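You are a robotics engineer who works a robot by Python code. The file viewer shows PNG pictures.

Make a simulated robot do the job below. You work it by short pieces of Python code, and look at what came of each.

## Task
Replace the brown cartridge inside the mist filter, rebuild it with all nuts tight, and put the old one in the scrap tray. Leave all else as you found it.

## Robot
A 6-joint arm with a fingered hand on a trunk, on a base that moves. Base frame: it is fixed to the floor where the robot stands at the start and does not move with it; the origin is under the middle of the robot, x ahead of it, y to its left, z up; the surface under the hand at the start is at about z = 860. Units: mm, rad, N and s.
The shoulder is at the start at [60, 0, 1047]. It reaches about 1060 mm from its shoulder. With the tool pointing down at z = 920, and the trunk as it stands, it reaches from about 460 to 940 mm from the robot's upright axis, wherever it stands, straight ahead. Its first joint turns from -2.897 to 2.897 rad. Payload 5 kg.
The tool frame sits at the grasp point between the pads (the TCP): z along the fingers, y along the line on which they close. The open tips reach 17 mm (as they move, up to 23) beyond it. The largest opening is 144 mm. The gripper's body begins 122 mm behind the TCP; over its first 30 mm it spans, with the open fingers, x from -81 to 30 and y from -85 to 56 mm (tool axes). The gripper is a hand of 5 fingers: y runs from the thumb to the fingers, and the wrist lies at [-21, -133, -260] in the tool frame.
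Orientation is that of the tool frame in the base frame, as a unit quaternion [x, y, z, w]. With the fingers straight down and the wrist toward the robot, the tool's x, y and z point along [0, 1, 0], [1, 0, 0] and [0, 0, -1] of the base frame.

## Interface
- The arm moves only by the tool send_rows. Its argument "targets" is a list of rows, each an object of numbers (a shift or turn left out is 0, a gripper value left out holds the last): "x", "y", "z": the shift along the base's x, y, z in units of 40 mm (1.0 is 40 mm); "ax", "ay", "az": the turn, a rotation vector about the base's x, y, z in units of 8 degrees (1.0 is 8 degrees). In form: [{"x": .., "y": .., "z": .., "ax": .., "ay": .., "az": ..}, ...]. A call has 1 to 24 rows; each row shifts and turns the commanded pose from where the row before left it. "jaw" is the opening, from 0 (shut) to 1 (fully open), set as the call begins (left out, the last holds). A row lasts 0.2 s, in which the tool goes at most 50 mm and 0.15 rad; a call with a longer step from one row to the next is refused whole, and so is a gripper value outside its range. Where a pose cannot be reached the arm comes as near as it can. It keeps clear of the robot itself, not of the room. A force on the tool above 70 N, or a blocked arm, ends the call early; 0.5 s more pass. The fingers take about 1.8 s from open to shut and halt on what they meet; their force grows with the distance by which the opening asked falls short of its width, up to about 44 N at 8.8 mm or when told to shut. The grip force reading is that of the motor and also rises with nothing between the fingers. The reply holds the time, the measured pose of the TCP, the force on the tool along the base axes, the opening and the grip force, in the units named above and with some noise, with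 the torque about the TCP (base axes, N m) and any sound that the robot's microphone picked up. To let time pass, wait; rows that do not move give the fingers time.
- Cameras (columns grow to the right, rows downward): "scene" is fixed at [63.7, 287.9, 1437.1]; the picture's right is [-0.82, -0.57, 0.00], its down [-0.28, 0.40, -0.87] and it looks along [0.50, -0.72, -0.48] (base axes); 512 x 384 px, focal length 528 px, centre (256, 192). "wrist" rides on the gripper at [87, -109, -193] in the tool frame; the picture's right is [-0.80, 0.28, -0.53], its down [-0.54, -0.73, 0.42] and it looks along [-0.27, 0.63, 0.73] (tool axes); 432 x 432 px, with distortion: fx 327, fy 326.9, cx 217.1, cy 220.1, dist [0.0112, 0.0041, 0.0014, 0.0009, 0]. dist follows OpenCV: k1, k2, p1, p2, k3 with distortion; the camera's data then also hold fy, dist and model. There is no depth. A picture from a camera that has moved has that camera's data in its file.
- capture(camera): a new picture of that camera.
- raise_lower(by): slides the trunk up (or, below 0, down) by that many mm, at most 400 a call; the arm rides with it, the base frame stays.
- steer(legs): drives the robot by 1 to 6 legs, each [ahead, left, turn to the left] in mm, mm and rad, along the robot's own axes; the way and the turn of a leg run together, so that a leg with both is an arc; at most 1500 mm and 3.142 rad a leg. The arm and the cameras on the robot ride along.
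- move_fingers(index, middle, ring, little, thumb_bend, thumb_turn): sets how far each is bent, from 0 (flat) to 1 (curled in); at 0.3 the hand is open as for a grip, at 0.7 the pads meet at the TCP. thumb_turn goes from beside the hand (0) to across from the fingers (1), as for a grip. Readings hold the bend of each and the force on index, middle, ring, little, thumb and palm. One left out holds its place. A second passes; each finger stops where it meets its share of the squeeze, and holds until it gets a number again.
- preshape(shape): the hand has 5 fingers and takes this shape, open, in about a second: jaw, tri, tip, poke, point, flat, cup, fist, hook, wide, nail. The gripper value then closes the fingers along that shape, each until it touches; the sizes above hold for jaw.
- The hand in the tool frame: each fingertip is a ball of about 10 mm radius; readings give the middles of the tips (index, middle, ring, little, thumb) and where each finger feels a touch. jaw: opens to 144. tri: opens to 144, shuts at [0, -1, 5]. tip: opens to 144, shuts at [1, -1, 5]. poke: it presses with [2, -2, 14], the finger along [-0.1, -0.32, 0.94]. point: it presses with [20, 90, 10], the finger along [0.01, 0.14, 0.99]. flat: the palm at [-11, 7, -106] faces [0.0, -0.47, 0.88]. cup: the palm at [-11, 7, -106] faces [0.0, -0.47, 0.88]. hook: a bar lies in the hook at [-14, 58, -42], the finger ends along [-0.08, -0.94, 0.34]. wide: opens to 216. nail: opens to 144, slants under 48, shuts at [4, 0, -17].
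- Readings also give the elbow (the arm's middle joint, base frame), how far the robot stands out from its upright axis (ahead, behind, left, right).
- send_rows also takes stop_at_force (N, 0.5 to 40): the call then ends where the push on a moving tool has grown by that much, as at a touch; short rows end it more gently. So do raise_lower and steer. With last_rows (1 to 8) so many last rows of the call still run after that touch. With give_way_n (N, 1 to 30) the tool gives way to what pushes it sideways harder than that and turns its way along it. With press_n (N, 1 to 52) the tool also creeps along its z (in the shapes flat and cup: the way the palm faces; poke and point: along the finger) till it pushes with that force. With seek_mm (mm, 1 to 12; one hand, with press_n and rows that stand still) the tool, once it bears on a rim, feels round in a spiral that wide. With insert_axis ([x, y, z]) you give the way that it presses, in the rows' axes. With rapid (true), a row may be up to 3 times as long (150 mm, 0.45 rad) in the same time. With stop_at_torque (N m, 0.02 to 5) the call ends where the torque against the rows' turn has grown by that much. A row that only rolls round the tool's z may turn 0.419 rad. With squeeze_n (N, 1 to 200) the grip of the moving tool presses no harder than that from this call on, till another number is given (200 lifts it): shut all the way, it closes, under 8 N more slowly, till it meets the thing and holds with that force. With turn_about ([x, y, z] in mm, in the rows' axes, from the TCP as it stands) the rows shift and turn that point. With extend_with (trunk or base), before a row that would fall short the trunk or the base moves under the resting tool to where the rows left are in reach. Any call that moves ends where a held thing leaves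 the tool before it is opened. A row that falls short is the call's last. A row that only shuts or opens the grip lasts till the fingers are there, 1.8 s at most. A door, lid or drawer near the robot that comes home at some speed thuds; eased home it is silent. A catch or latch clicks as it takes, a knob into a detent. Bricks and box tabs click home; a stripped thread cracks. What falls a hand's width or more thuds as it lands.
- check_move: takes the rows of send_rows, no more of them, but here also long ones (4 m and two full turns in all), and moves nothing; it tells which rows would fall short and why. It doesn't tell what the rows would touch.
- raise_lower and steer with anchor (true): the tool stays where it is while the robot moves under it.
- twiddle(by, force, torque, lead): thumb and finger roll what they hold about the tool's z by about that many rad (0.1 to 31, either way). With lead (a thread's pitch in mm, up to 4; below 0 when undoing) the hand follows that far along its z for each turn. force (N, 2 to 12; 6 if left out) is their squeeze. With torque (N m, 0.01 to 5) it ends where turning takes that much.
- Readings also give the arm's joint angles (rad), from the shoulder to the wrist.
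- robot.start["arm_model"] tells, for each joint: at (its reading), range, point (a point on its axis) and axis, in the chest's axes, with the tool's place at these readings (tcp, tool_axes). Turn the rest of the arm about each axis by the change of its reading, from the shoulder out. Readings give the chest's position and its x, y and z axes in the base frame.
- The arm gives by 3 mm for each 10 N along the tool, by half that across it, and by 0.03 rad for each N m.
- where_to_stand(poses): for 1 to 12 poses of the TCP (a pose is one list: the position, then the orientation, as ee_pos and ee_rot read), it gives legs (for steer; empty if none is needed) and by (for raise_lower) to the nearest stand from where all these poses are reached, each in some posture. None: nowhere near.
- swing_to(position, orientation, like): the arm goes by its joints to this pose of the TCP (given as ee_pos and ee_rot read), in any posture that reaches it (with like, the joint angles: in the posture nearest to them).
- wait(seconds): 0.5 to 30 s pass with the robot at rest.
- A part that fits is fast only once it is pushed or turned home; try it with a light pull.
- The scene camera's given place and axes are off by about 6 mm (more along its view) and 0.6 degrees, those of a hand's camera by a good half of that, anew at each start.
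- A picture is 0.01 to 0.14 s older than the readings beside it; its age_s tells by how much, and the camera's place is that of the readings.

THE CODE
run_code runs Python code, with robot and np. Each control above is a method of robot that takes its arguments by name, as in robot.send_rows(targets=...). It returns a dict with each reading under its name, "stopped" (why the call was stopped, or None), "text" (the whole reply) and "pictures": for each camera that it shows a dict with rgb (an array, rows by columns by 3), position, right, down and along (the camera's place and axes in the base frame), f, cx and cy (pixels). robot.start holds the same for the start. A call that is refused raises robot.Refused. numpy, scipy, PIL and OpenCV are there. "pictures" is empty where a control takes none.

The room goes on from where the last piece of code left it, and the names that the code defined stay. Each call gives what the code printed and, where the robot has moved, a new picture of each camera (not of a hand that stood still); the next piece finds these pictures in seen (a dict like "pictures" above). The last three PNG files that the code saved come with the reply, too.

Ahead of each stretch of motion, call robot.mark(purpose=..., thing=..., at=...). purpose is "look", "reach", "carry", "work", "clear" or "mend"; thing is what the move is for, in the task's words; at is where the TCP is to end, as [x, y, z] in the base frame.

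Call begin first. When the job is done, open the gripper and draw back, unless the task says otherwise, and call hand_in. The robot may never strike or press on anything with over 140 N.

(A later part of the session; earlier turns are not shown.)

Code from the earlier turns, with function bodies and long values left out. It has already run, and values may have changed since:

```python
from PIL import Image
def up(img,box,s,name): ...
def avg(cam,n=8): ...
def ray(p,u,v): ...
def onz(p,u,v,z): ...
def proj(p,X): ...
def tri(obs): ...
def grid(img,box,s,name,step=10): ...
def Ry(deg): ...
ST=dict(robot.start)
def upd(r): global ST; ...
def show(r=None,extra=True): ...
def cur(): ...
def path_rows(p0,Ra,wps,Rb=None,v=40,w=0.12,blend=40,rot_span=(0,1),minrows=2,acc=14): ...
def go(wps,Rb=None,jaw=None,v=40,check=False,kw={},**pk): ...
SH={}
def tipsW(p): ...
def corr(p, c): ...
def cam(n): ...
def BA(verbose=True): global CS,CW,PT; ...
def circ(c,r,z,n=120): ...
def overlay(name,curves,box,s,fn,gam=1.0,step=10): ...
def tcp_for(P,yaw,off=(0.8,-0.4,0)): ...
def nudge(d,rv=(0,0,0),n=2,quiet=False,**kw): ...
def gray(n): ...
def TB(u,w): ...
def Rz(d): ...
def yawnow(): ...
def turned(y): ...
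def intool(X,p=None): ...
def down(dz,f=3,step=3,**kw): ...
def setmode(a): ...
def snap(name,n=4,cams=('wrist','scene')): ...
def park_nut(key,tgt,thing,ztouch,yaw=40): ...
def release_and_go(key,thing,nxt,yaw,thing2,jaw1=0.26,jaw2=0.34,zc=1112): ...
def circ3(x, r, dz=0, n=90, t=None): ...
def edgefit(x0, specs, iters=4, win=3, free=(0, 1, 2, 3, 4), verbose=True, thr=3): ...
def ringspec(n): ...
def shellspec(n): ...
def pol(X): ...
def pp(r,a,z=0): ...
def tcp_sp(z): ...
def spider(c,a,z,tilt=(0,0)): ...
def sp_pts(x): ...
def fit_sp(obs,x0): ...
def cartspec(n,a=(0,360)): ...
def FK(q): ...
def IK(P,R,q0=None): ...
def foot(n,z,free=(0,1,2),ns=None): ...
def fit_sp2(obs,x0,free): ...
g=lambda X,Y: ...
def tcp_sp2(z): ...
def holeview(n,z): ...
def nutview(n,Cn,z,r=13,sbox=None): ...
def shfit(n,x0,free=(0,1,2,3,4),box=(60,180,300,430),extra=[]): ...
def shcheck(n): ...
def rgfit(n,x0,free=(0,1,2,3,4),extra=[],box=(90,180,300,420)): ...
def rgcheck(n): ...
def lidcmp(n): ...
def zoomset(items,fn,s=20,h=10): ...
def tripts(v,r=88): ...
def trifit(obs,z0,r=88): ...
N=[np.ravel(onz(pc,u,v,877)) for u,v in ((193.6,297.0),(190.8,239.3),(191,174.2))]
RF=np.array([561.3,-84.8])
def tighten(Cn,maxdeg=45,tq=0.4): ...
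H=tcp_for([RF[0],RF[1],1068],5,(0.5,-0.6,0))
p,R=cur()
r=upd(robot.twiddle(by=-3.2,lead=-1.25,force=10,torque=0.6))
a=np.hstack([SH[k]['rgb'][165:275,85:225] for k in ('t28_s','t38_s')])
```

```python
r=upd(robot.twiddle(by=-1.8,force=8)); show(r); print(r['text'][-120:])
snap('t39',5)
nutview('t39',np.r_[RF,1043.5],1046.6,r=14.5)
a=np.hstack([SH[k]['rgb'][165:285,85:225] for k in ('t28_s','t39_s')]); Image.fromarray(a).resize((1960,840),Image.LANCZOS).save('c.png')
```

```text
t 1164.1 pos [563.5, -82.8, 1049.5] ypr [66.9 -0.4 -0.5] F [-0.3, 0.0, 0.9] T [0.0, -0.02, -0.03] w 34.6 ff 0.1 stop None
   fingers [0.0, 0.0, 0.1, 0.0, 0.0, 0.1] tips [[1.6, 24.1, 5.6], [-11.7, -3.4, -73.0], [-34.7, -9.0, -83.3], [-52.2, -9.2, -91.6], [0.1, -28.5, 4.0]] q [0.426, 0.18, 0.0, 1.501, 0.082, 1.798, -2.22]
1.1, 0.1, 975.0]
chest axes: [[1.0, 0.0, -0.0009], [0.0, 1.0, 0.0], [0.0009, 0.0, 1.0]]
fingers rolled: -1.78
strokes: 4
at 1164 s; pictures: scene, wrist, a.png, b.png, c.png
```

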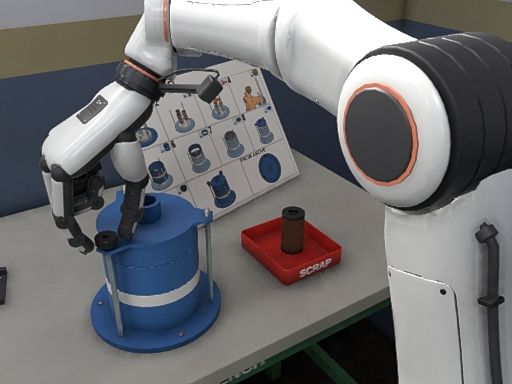

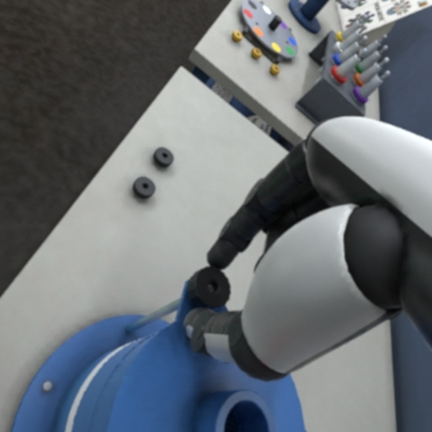

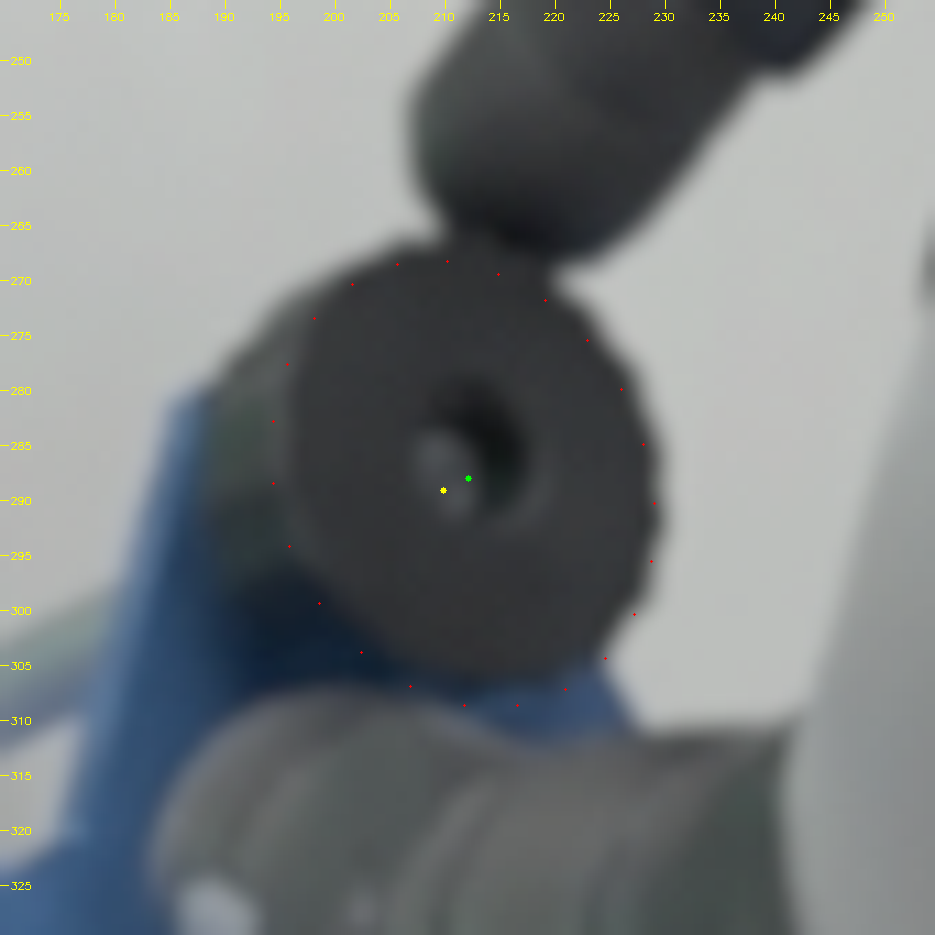

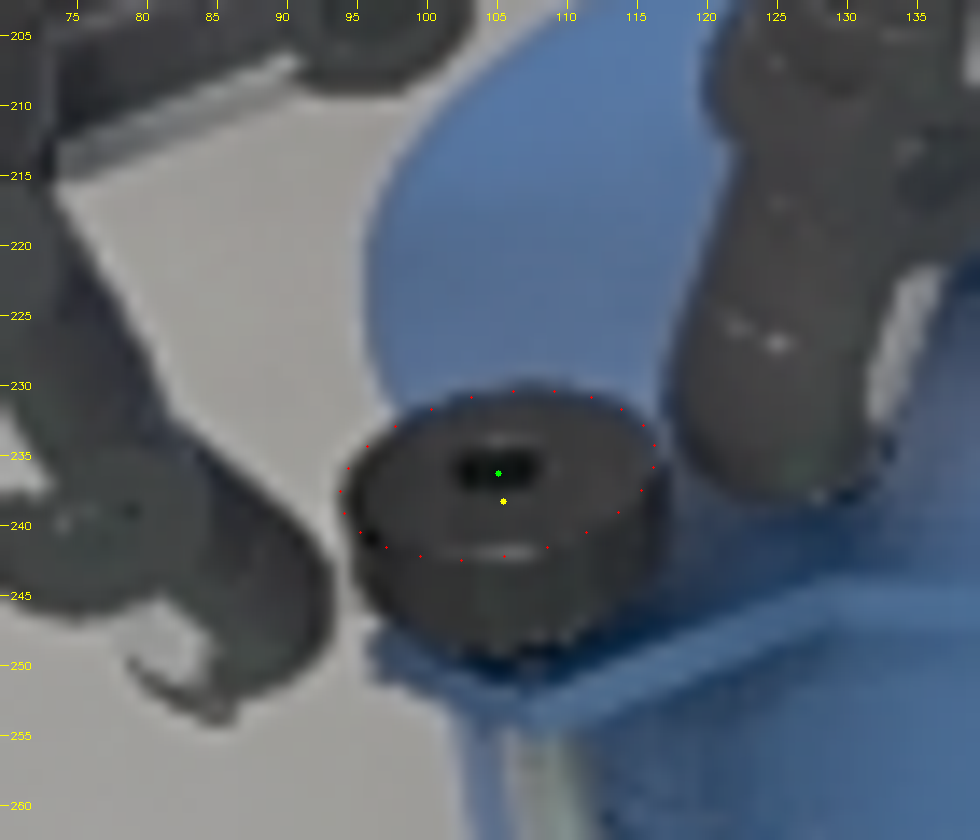

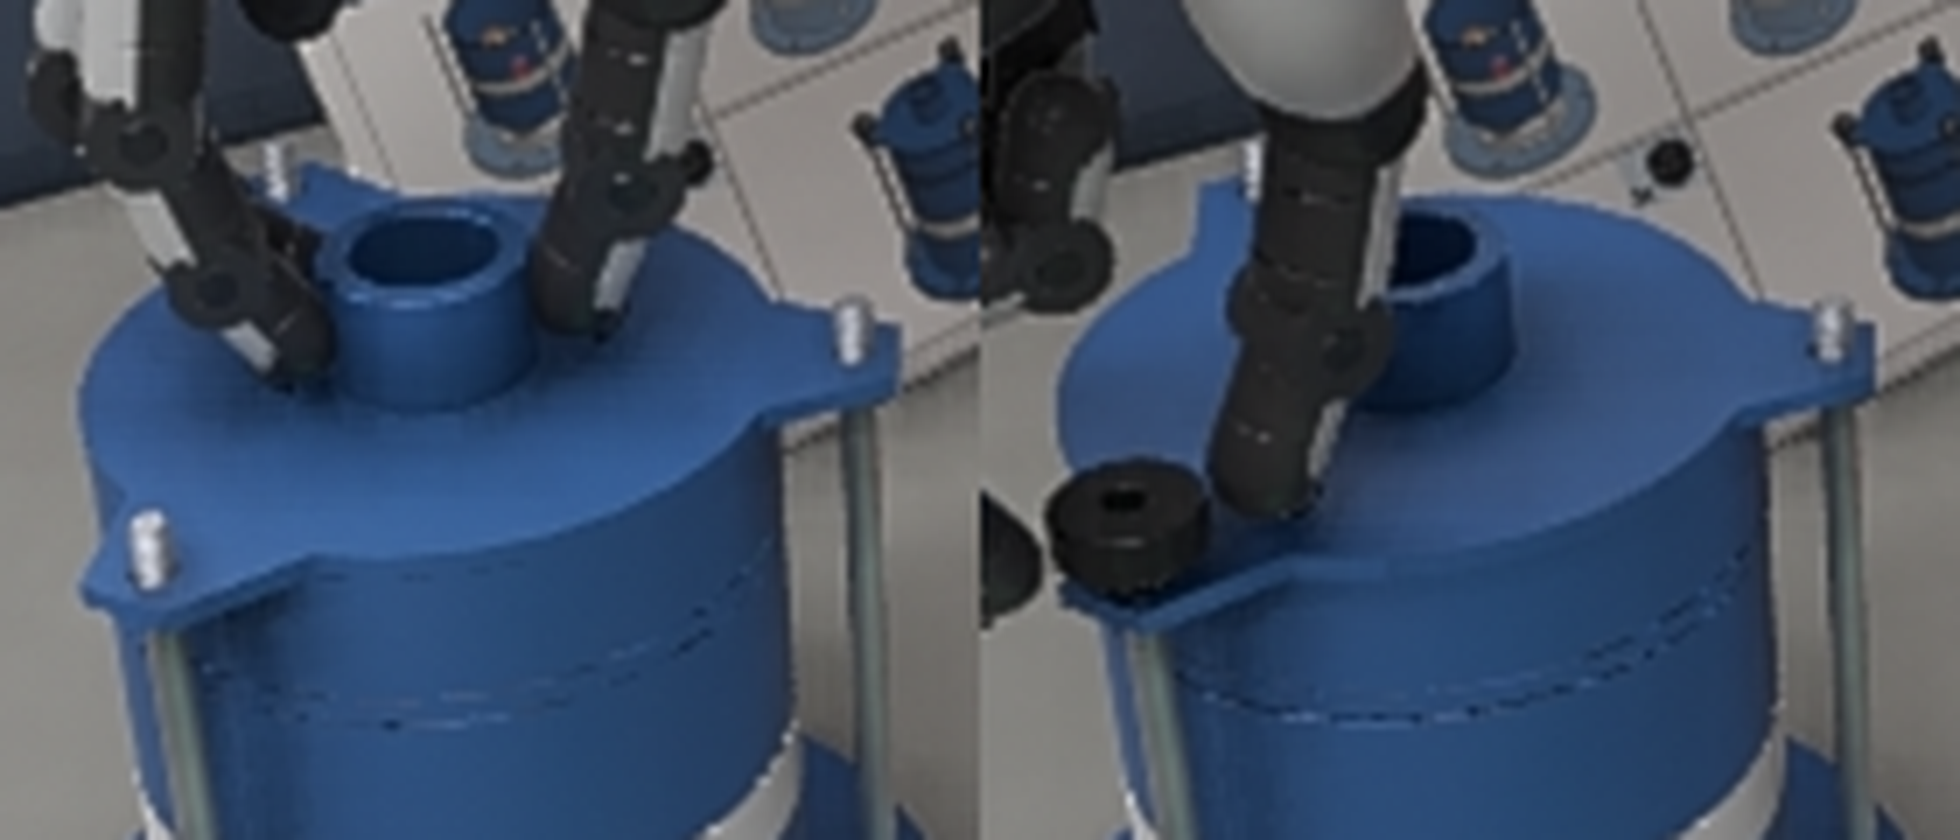

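```python
p,R=cur()
robot.mark(purpose='clear',thing='first black nut',at=[float(p[0]),float(p[1]),1085.0])
nudge([0,0,0],n=1,jaw=0.29,squeeze_n=14,quiet=True)
H=tcp_for([N[1][0],N[1][1],879.5],45,(0.6,-0.6,0))
robot.mark(purpose='reach',thing='second black nut',at=[float(a) for a in H])
go([[p[0],p[1],1095],[H[0],H[1],1060],H+[0,0,30],H],45,v=34,blend=50,rot_span=(0.1,0.8),acc=9)
snap('t40',3,('wrist',))
print(intool(N[1]))
overlay('t40_w',[circ(N[1],14.5,877,30),[N[1]]],(165,225,265,335),9,'a.png',gam=0.6,step=5)
```

```text
t 1168.4 pos [568.2, 102.5, 879.9] ypr [45.3 -0.3 -0.1] F [1.0, 0.4, 0.4] T [-0.02, 0.0, -0.01] w 41.9 ff 0.1 stop None
   fingers [0.0, 0.0, 0.0, 0.1, 0.0, 0.1] tips [[0.0, 30.6, 5.3], [-12.5, -4.9, -66.7], [-35.2, -9.9, -79.3], [-50.9, -12.1, -88.3], [-0.1, -31.7, 3.0]] q [0.017, 0.058, 0.0, 2.079, 0.565, 0.782, -1.545]
[ 1.2 -0.5  2.9]
at 1168 s; pictures: scene, wrist, a.png
```

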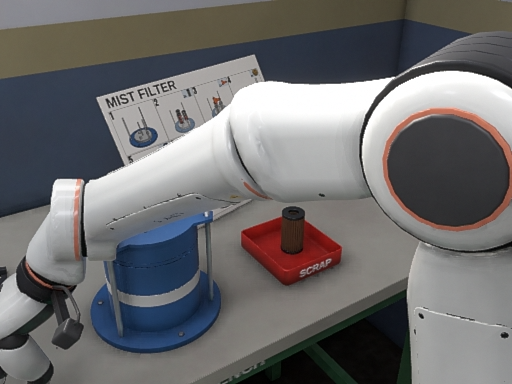

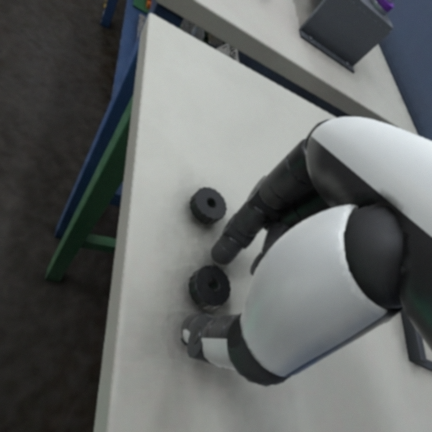

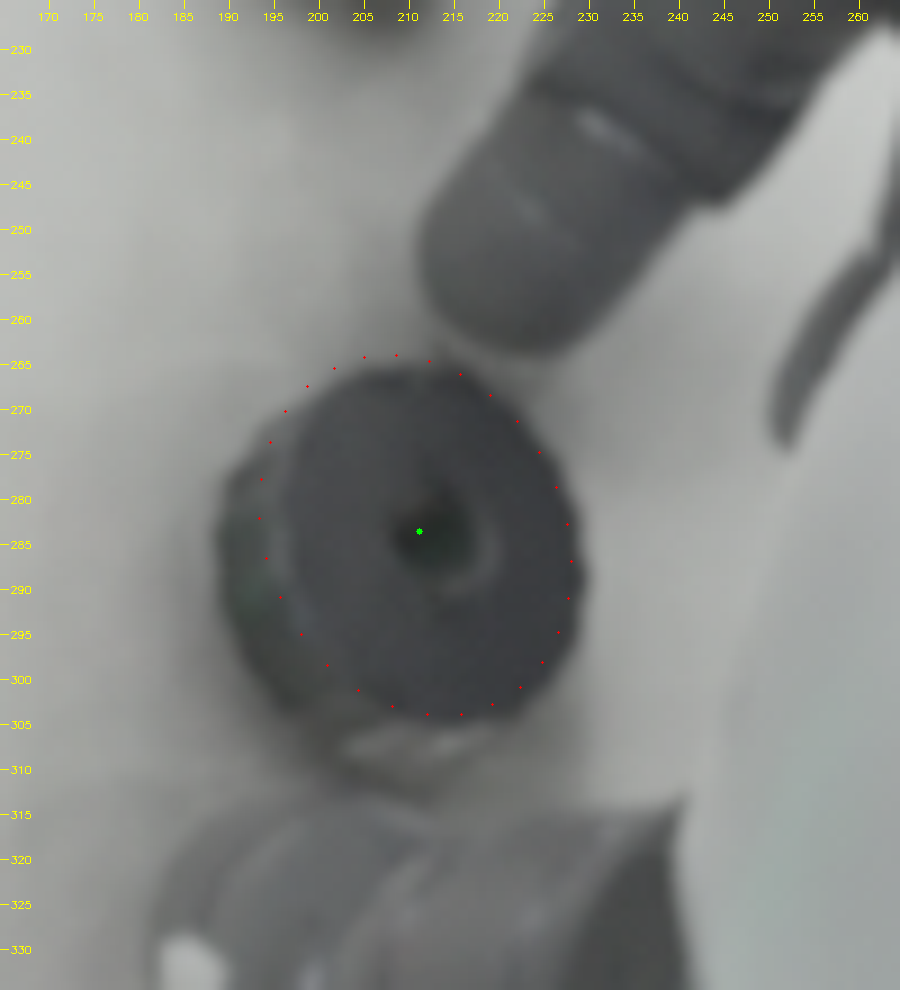

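```python
r=nudge([0,0,-0.8],n=1,jaw=0.0,squeeze_n=14); print(r['touch'])
p,R=cur()
RR=np.array([502.9,-225.2])
H=tcp_for([RR[0],RR[1],1066.5],35,(0.8,-0.2,0))
robot.mark(purpose='carry',thing='second black nut',at=[float(H[0]),float(H[1]),1052.5])
go([[p[0],p[1],1092],[H[0],H[1],1092],H],35,v=36,blend=50,acc=10)
snap('t41',4)
nutview('t41',np.r_[RR,1043.5],ST['ee_pos'][2]-2,r=14.5)
```

```text
t 1169.9 pos [568.3, 103.1, 878.1] ypr [45.1 -0.3 -0.1] F [1.4, 0.2, 0.0] T [0.02, 0.0, 0.03] w 22.7 ff 13.9 stop None
   fingers [13.3, 0.1, 0.0, 0.0, 12.7, 0.0] tips [[1.4, 19.7, 5.4], [-11.7, -5.8, -76.2], [-34.8, -10.0, -86.4], [-50.1, -11.6, -94.7], [0.0, -25.5, 3.4]] q [0.016, 0.059, 0.0, 2.08, 0.569, 0.777, -1.546]
[[0.0, 13.1, 5.2], None, None, None, [-1.3, -15.6, 4.2]]
t 1174.2 pos [501.7, -226.8, 1067.4] ypr [34.8  0.4  0.3] F [0.3, 0.0, 0.3] T [-0.02, 0.0, -0.02] w 23.0 ff 14.3 stop None
   fingers [12.7, 0.0, 0.1, 0.0, 12.3, 0.0] tips [[0.6, 20.3, 5.5], [-12.9, -2.0, -84.4], [-35.7, -7.0, -93.2], [-51.8, -6.6, -100.0], [0.0, -25.5, 3.4]] q [0.75, 0.056, 0.0, 1.607, 0.15, 1.646, -1.948]
at 1174 s; pictures: scene, wrist, a.png, b.png
```

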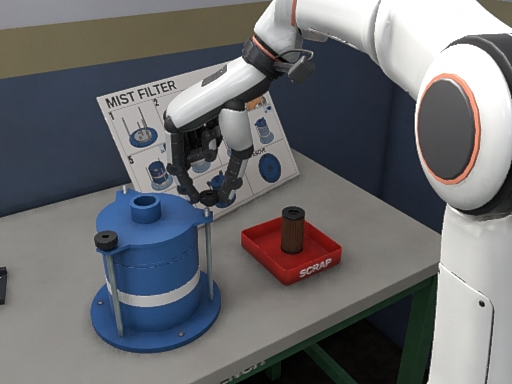

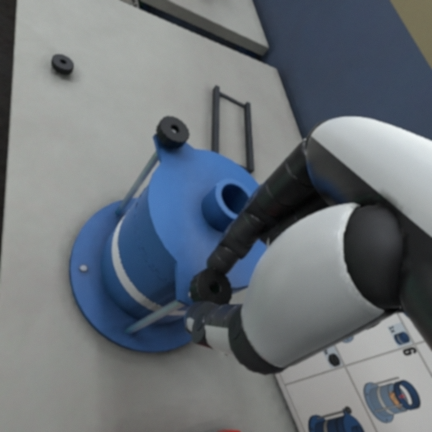

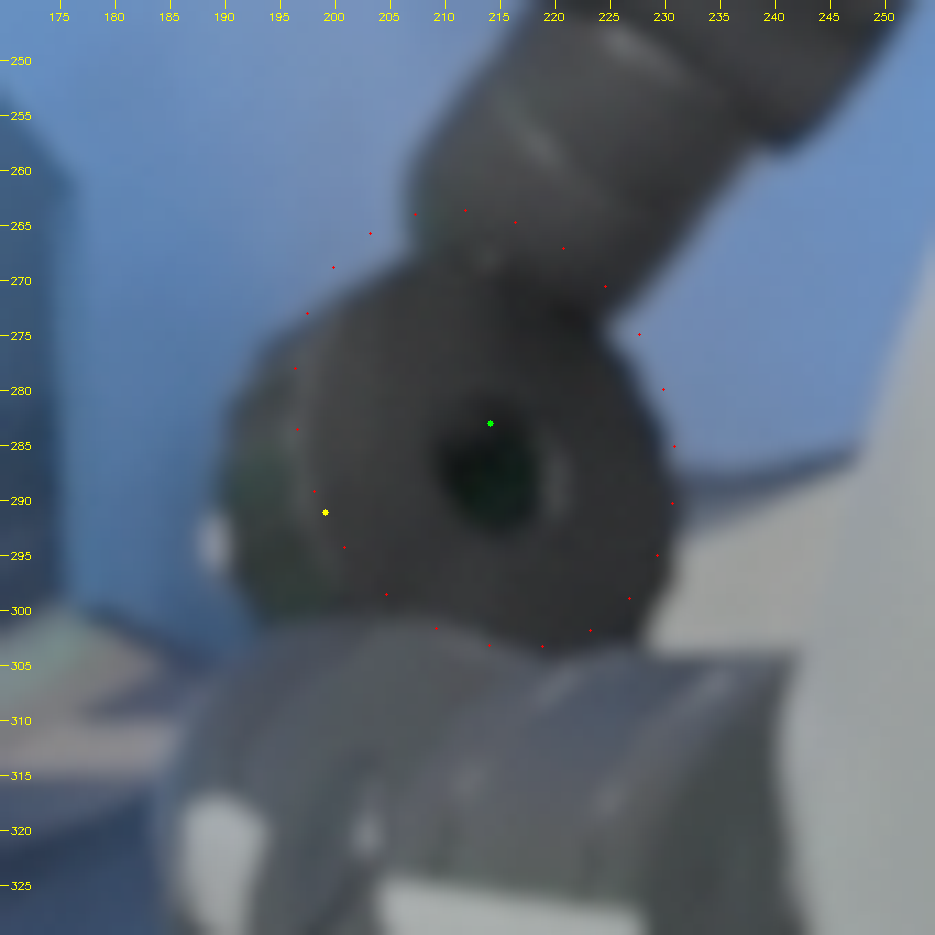

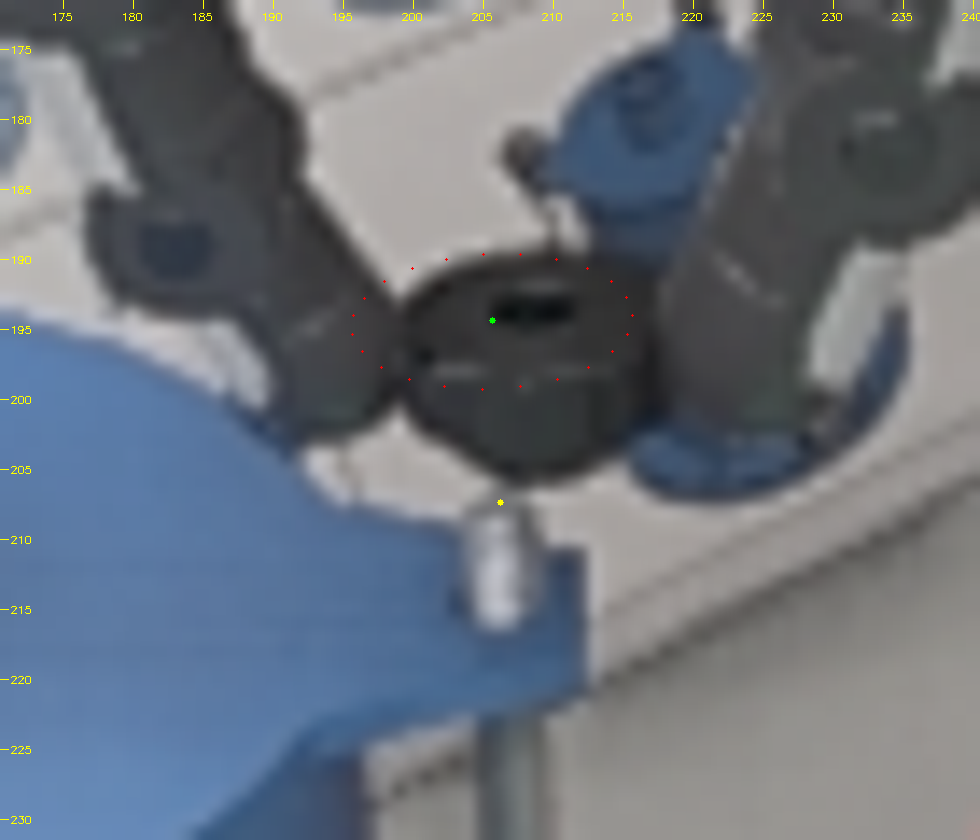

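```python
X,e=tri([(cam('t41_w'),214.0,287.3),(cam('t41_s'),208.4,193.6)]); print(X,e)
X0,e=tri([(cam('t33_w'),213.0,283.8),(cam('t33_s'),104.9,234.0)]); print('nut1 on rod',X0,e)
d=RR-X[:2]+np.array([-0.1,0]); print(d)
dd=d*(1-1.5/np.linalg.norm(d))
r=nudge([dd[0],dd[1],-2.0],n=2)
snap('t42',4)
nutview('t42',np.r_[RR,1043.5],ST['ee_pos'][2]-1.5,r=14.5)
```

```text
[ 500.  -227.8 1066.6] [0.2, 0.2]
nut1 on rod [ 561.7  -84.7 1050.6] [0.6, 0.6]
[2.8 2.6]
t 1175.0 pos [503.8, -225.4, 1065.7] ypr [35.   0.4  0.2] F [1.3, 0.8, -1.0] T [0.02, -0.02, 0.0] w 23.0 ff 14.3 stop None
   fingers [12.8, 0.0, 0.0, 0.0, 12.3, 0.1] tips [[0.6, 20.3, 5.5], [-12.9, -2.0, -84.4], [-35.7, -7.0, -93.2], [-51.8, -6.6, -100.0], [0.0, -25.5, 3.4]] q [0.742, 0.058, 0.0, 1.613, 0.154, 1.632, -1.939]
at 1175 s; pictures: scene, wrist, a.png, b.png
```

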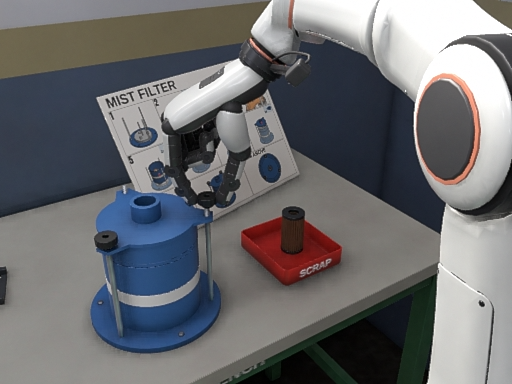

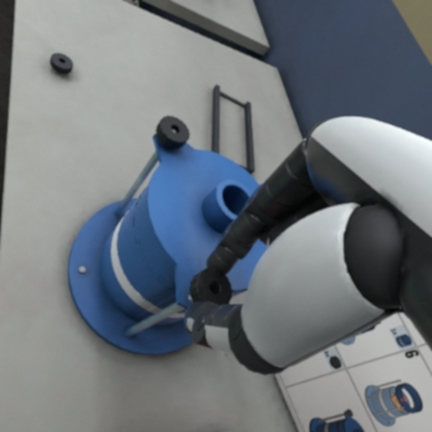

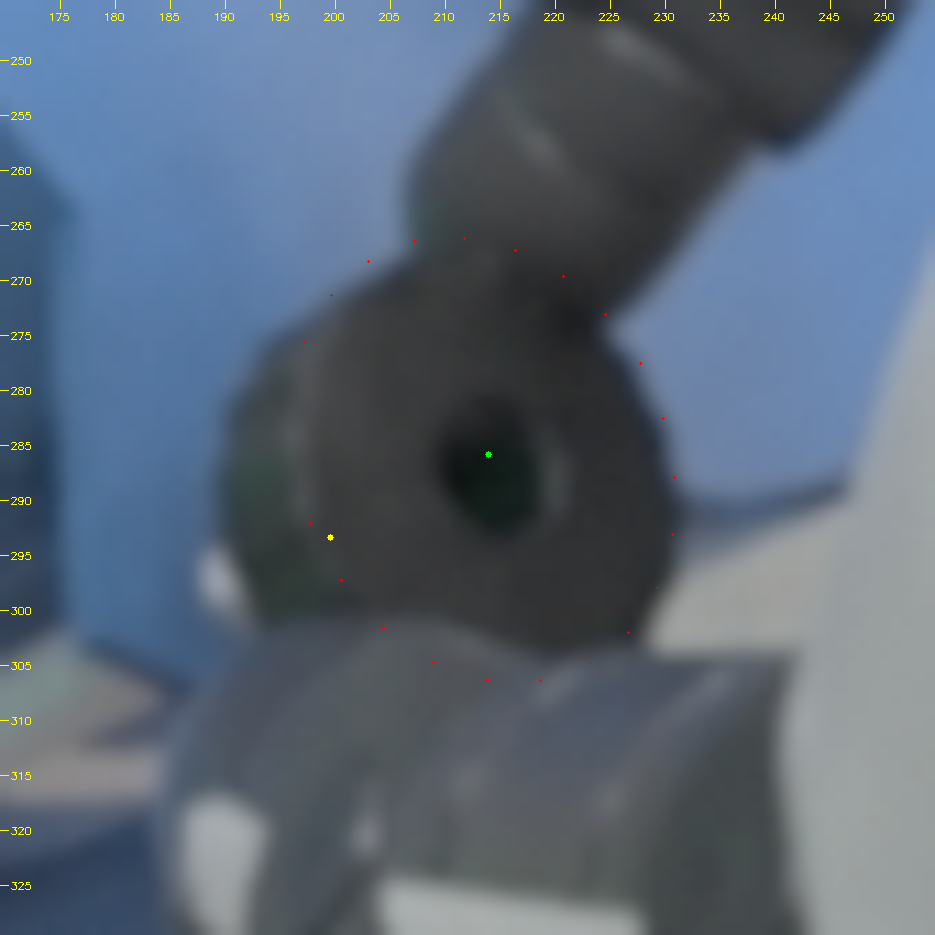

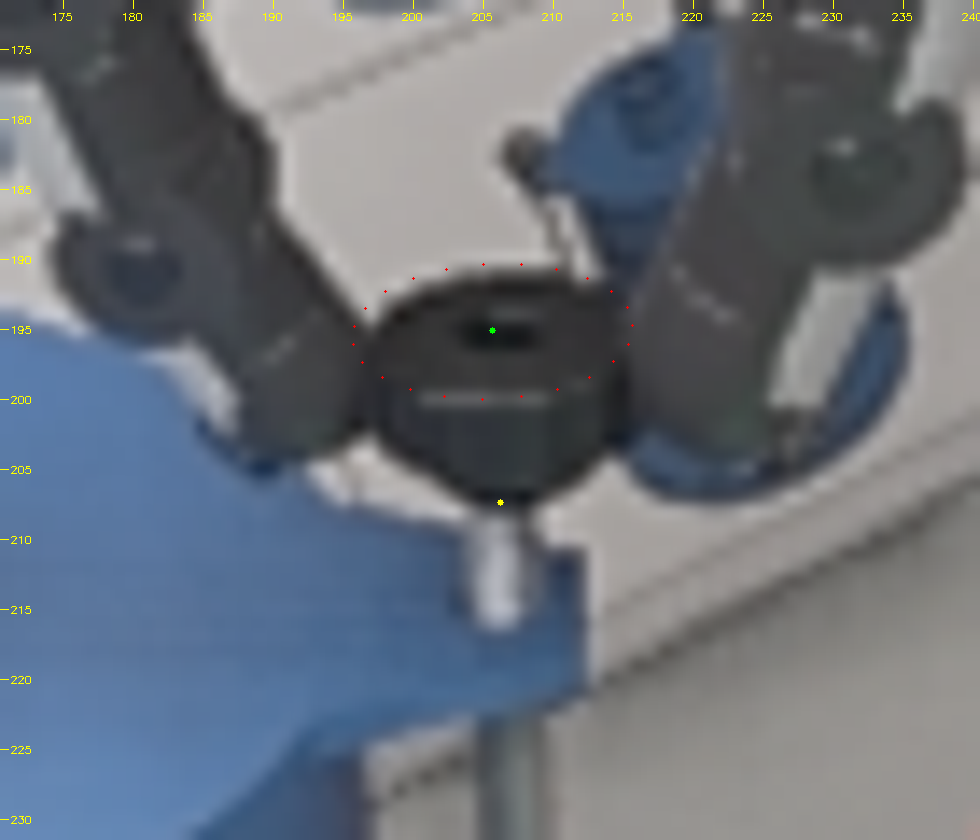

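```python
r=robot.send_rows(targets=[dict(x=0.2/40,y=0.2/40,z=-1.0/40)]+[dict(z=-2.0/40)]*9,stop_at_force=3); upd(r); show(r)
snap('t43',3)
nutview('t43',np.r_[RR,1043.5],1050.4,r=14.5)
```

```text
t 1177.3 pos [504.9, -224.9, 1052.9] ypr [34.9  0.3  0.3] F [0.8, 2.5, 0.4] T [0.09, -0.02, 0.03] w 23.0 ff 13.9 stop stopped in row 9: the force on the tool changed by as much as was asked; the commanded pose now lies on the row's line, as far along as the tool got
   fingers [14.3, 0.0, 0.0, 0.0, 11.7, 0.0] tips [[0.6, 20.9, 5.7], [-12.9, -2.0, -84.4], [-35.7, -7.0, -93.2], [-51.8, -6.6, -100.0], [0.9, -24.3, 4.1]] q [0.744, 0.059, 0.0, 1.639, 0.175, 1.602, -1.948]
at 1177 s; pictures: scene, wrist, a.png, b.png
```

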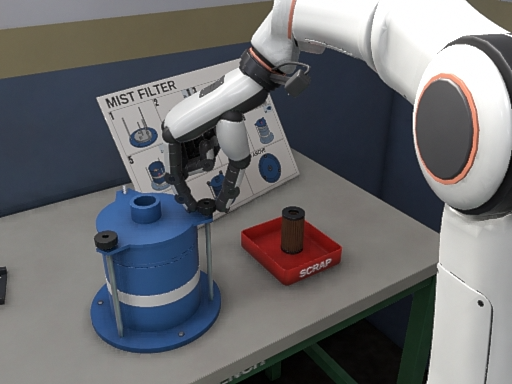

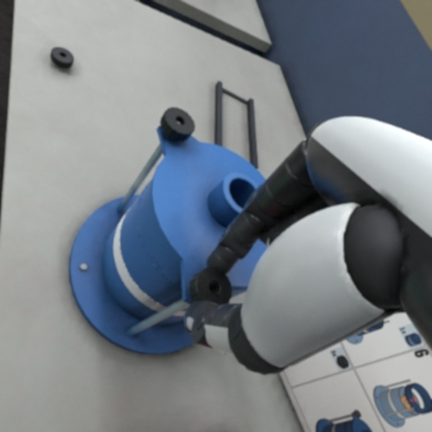

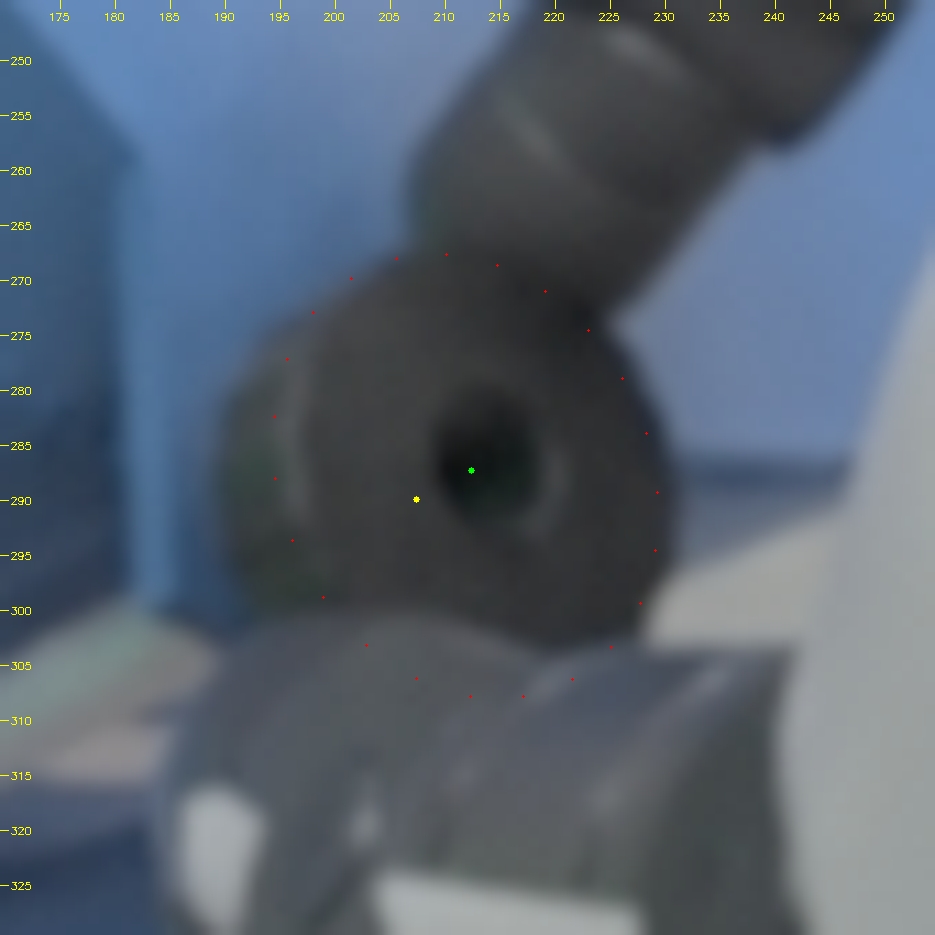

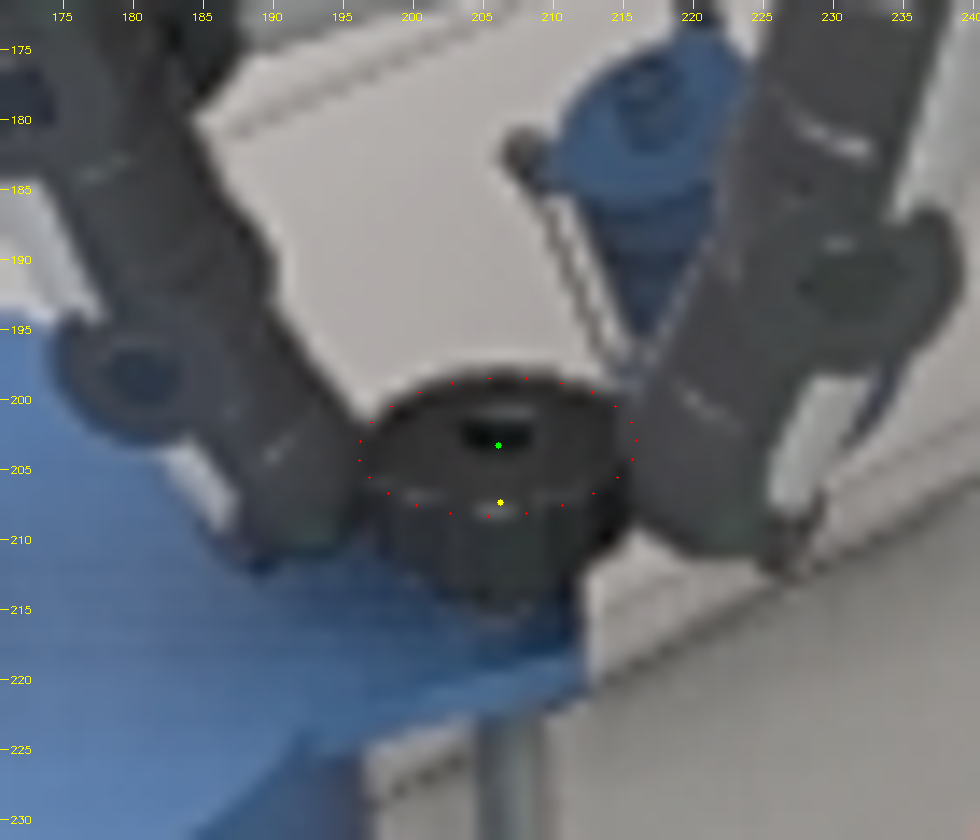

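```python
p,R=cur(); ta=np.r_[RR+[0.2,0],p[2]]-p
robot.mark(purpose='work',thing='second black nut',at=[float(p[0]),float(p[1]),1049.0])
r=nudge([-0.8,-0.8,0],rv=(0,0,-30),n=5,press_n=3,stop_at_torque=0.25,turn_about=[float(a) for a in ta])
r=upd(robot.twiddle(by=17,lead=1.3,force=6)); show(r); print(r['text'][-160:])
snap('t44',4)
nutview('t44',np.r_[RR,1043.5],1047.3,r=14.5)
a=np.hstack([SH[k]['rgb'][165:285,85:225] for k in ('0_s','t44_s')]); Image.fromarray(a).resize((1960,840),Image.LANCZOS).save('c.png')
```

```text
t 1178.8 pos [504.8, -225.2, 1052.5] ypr [4.9 0.  0.3] F [4.9, 2.8, 1.6] T [0.08, -0.13, 0.04] w 22.8 ff 13.9 stop None
   fingers [16.0, 0.0, 0.1, 0.0, 10.9, 0.0] tips [[0.6, 20.9, 5.7], [-12.9, -2.0, -84.4], [-35.7, -7.0, -93.2], [-51.8, -6.6, -100.0], [0.8, -22.4, 4.6]] q [0.695, -0.126, 0.0, 1.838, 0.206, 1.183, -1.292]
t 1244.8 pos [494.3, -231.3, 1043.1] ypr [-88.6  -0.   -0.1] F [-0.2, -0.7, 0.2] T [0.03, -0.01, -0.01] w 37.9 ff 0.0 stop None
   fingers [0.0, 0.0, 0.1, 0.0, 0.6, 0.0] tips [[-0.2, 29.2, 5.4], [-11.8, -5.8, -68.2], [-34.9, -10.0, -78.3], [-51.5, -12.0, -87.6], [-0.4, -30.2, 4.7]] q [0.234, -0.082, 0.0, 1.819, -1.103, 1.525, 1.019]
319.0, 319.0]
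chest position: [0.7, 0.2, 975.0]
chest axes: [[1.0, 0.0, -0.0005], [0.0, 1.0, -0.0001], [0.0005, 0.0001, 1.0]]
fingers rolled: 15.464
strokes: 22
at 1245 s; pictures: scene, wrist, a.png, b.png, c.png
```

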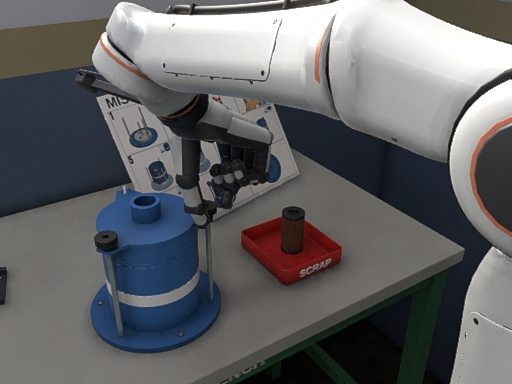

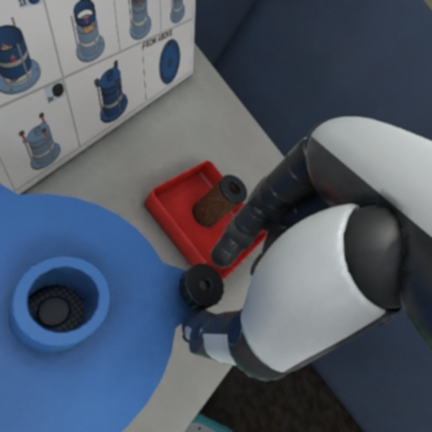

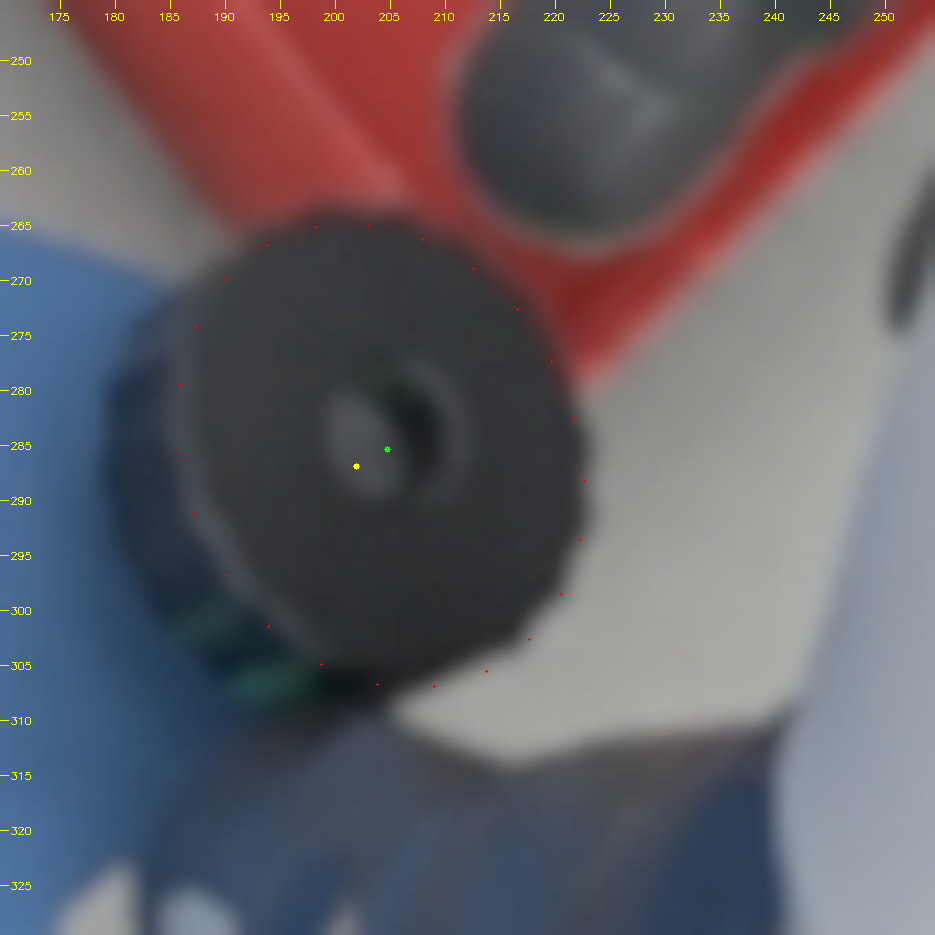

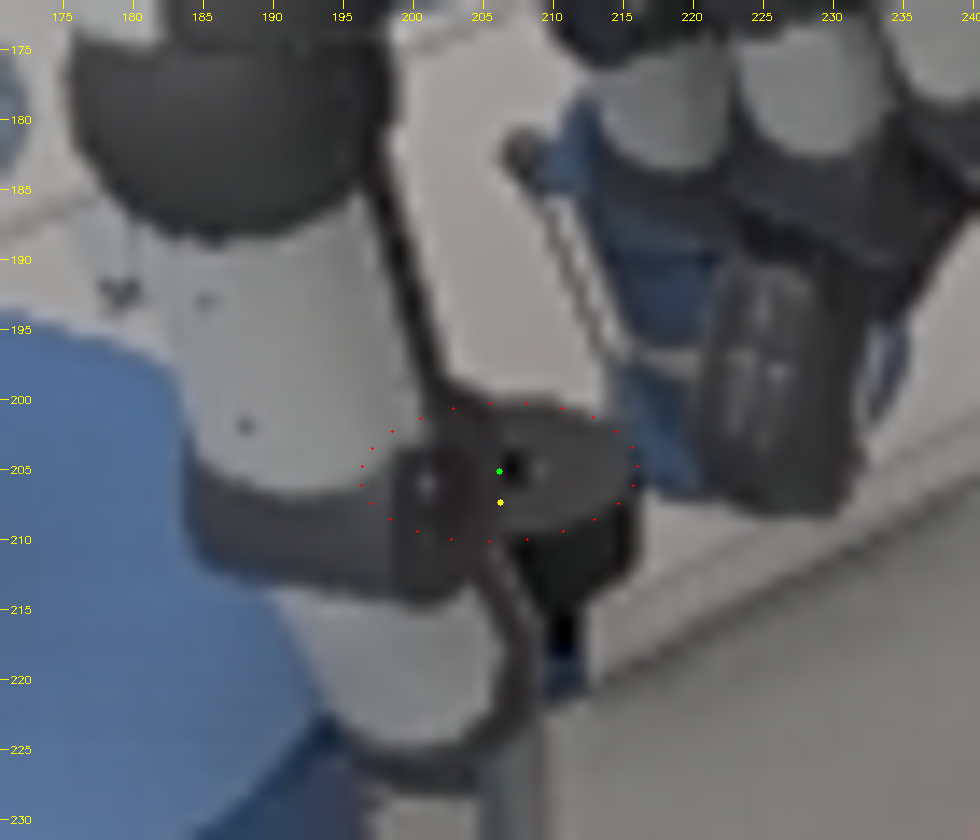

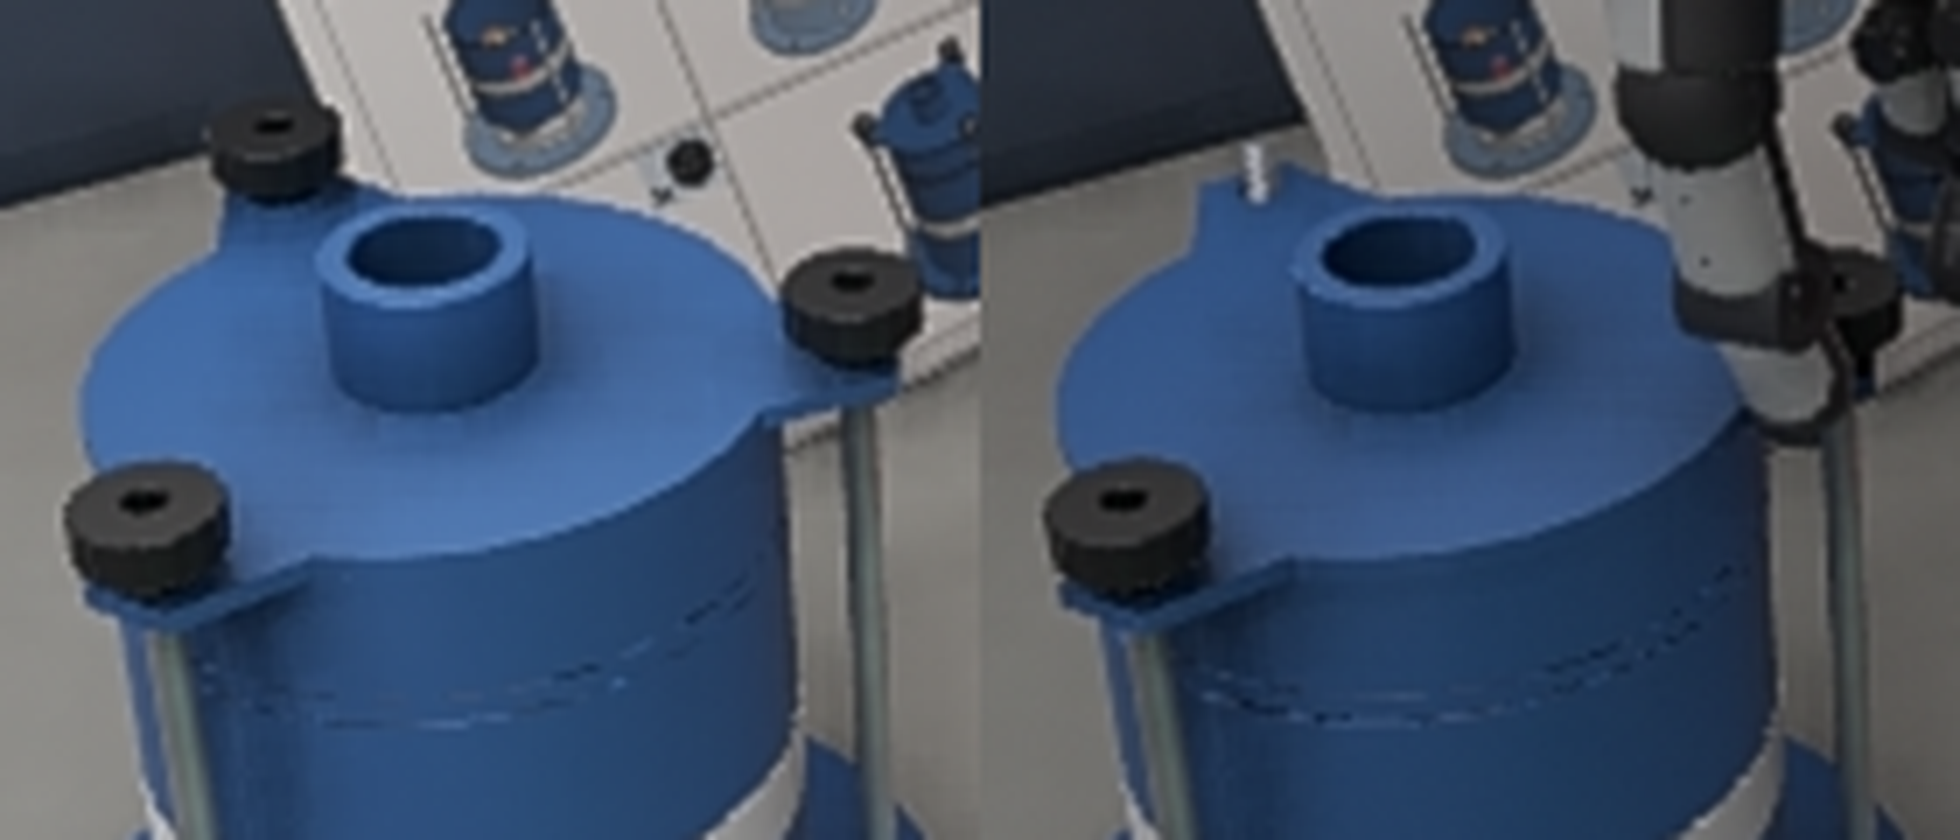

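```python
p,R=cur()
robot.mark(purpose='clear',thing='second black nut',at=[float(p[0]),float(p[1]),1090.0])
H=tcp_for([N[2][0],N[2][1],879.3],50,(0.6,-0.6,0))
r=nudge([-1,1.5,26],n=3,jaw=0.29,squeeze_n=14)
robot.mark(purpose='reach',thing='third black nut',at=[float(a) for a in H])
go([[p[0],p[1],1105],[540,20,1105],[H[0],H[1],1000],H+[0,0,30],H],50,v=36,blend=50,rot_span=(0.03,0.7),acc=9,w=0.14)
snap('t45',3,('wrist',))
print(intool(N[2]))
overlay('t45_w',[circ(N[2],14.5,877,30),[N[2]]],(165,225,265,335),9,'a.png',gam=0.6,step=5)
```

```text
t 1245.8 pos [495.4, -230.1, 1070.3] ypr [-88.6  -0.   -0.1] F [0.6, -0.6, -0.1] T [0.01, 0.01, 0.0] w 41.9 ff 0.0 stop None
   fingers [0.0, 0.0, 0.0, 0.0, 0.0, 0.1] tips [[-0.2, 30.6, 5.9], [-12.0, -4.6, -67.1], [-34.9, -10.0, -78.3], [-51.5, -12.0, -87.6], [-0.5, -31.8, 4.2]] q [0.232, -0.087, 0.0, 1.758, -1.121, 1.593, 0.955]
t 1252.6 pos [593.3, 167.5, 877.2] ypr [49.9 -0.2 -0.1] F [0.5, 0.0, 0.1] T [0.03, -0.02, 0.03] w 41.9 ff 0.0 stop None
   fingers [0.0, 0.0, 0.1, 0.0, 0.2, 0.0] tips [[-0.2, 30.6, 5.9], [-12.0, -4.6, -67.1], [-34.9, -10.0, -78.3], [-51.5, -12.0, -87.6], [-0.5, -31.8, 4.2]] q [-0.11, 0.159, 0.0, 1.962, 0.546, 0.764, -1.48]
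[-1.5 -0.4  0.2]
at 1253 s; pictures: scene, wrist, a.png
```

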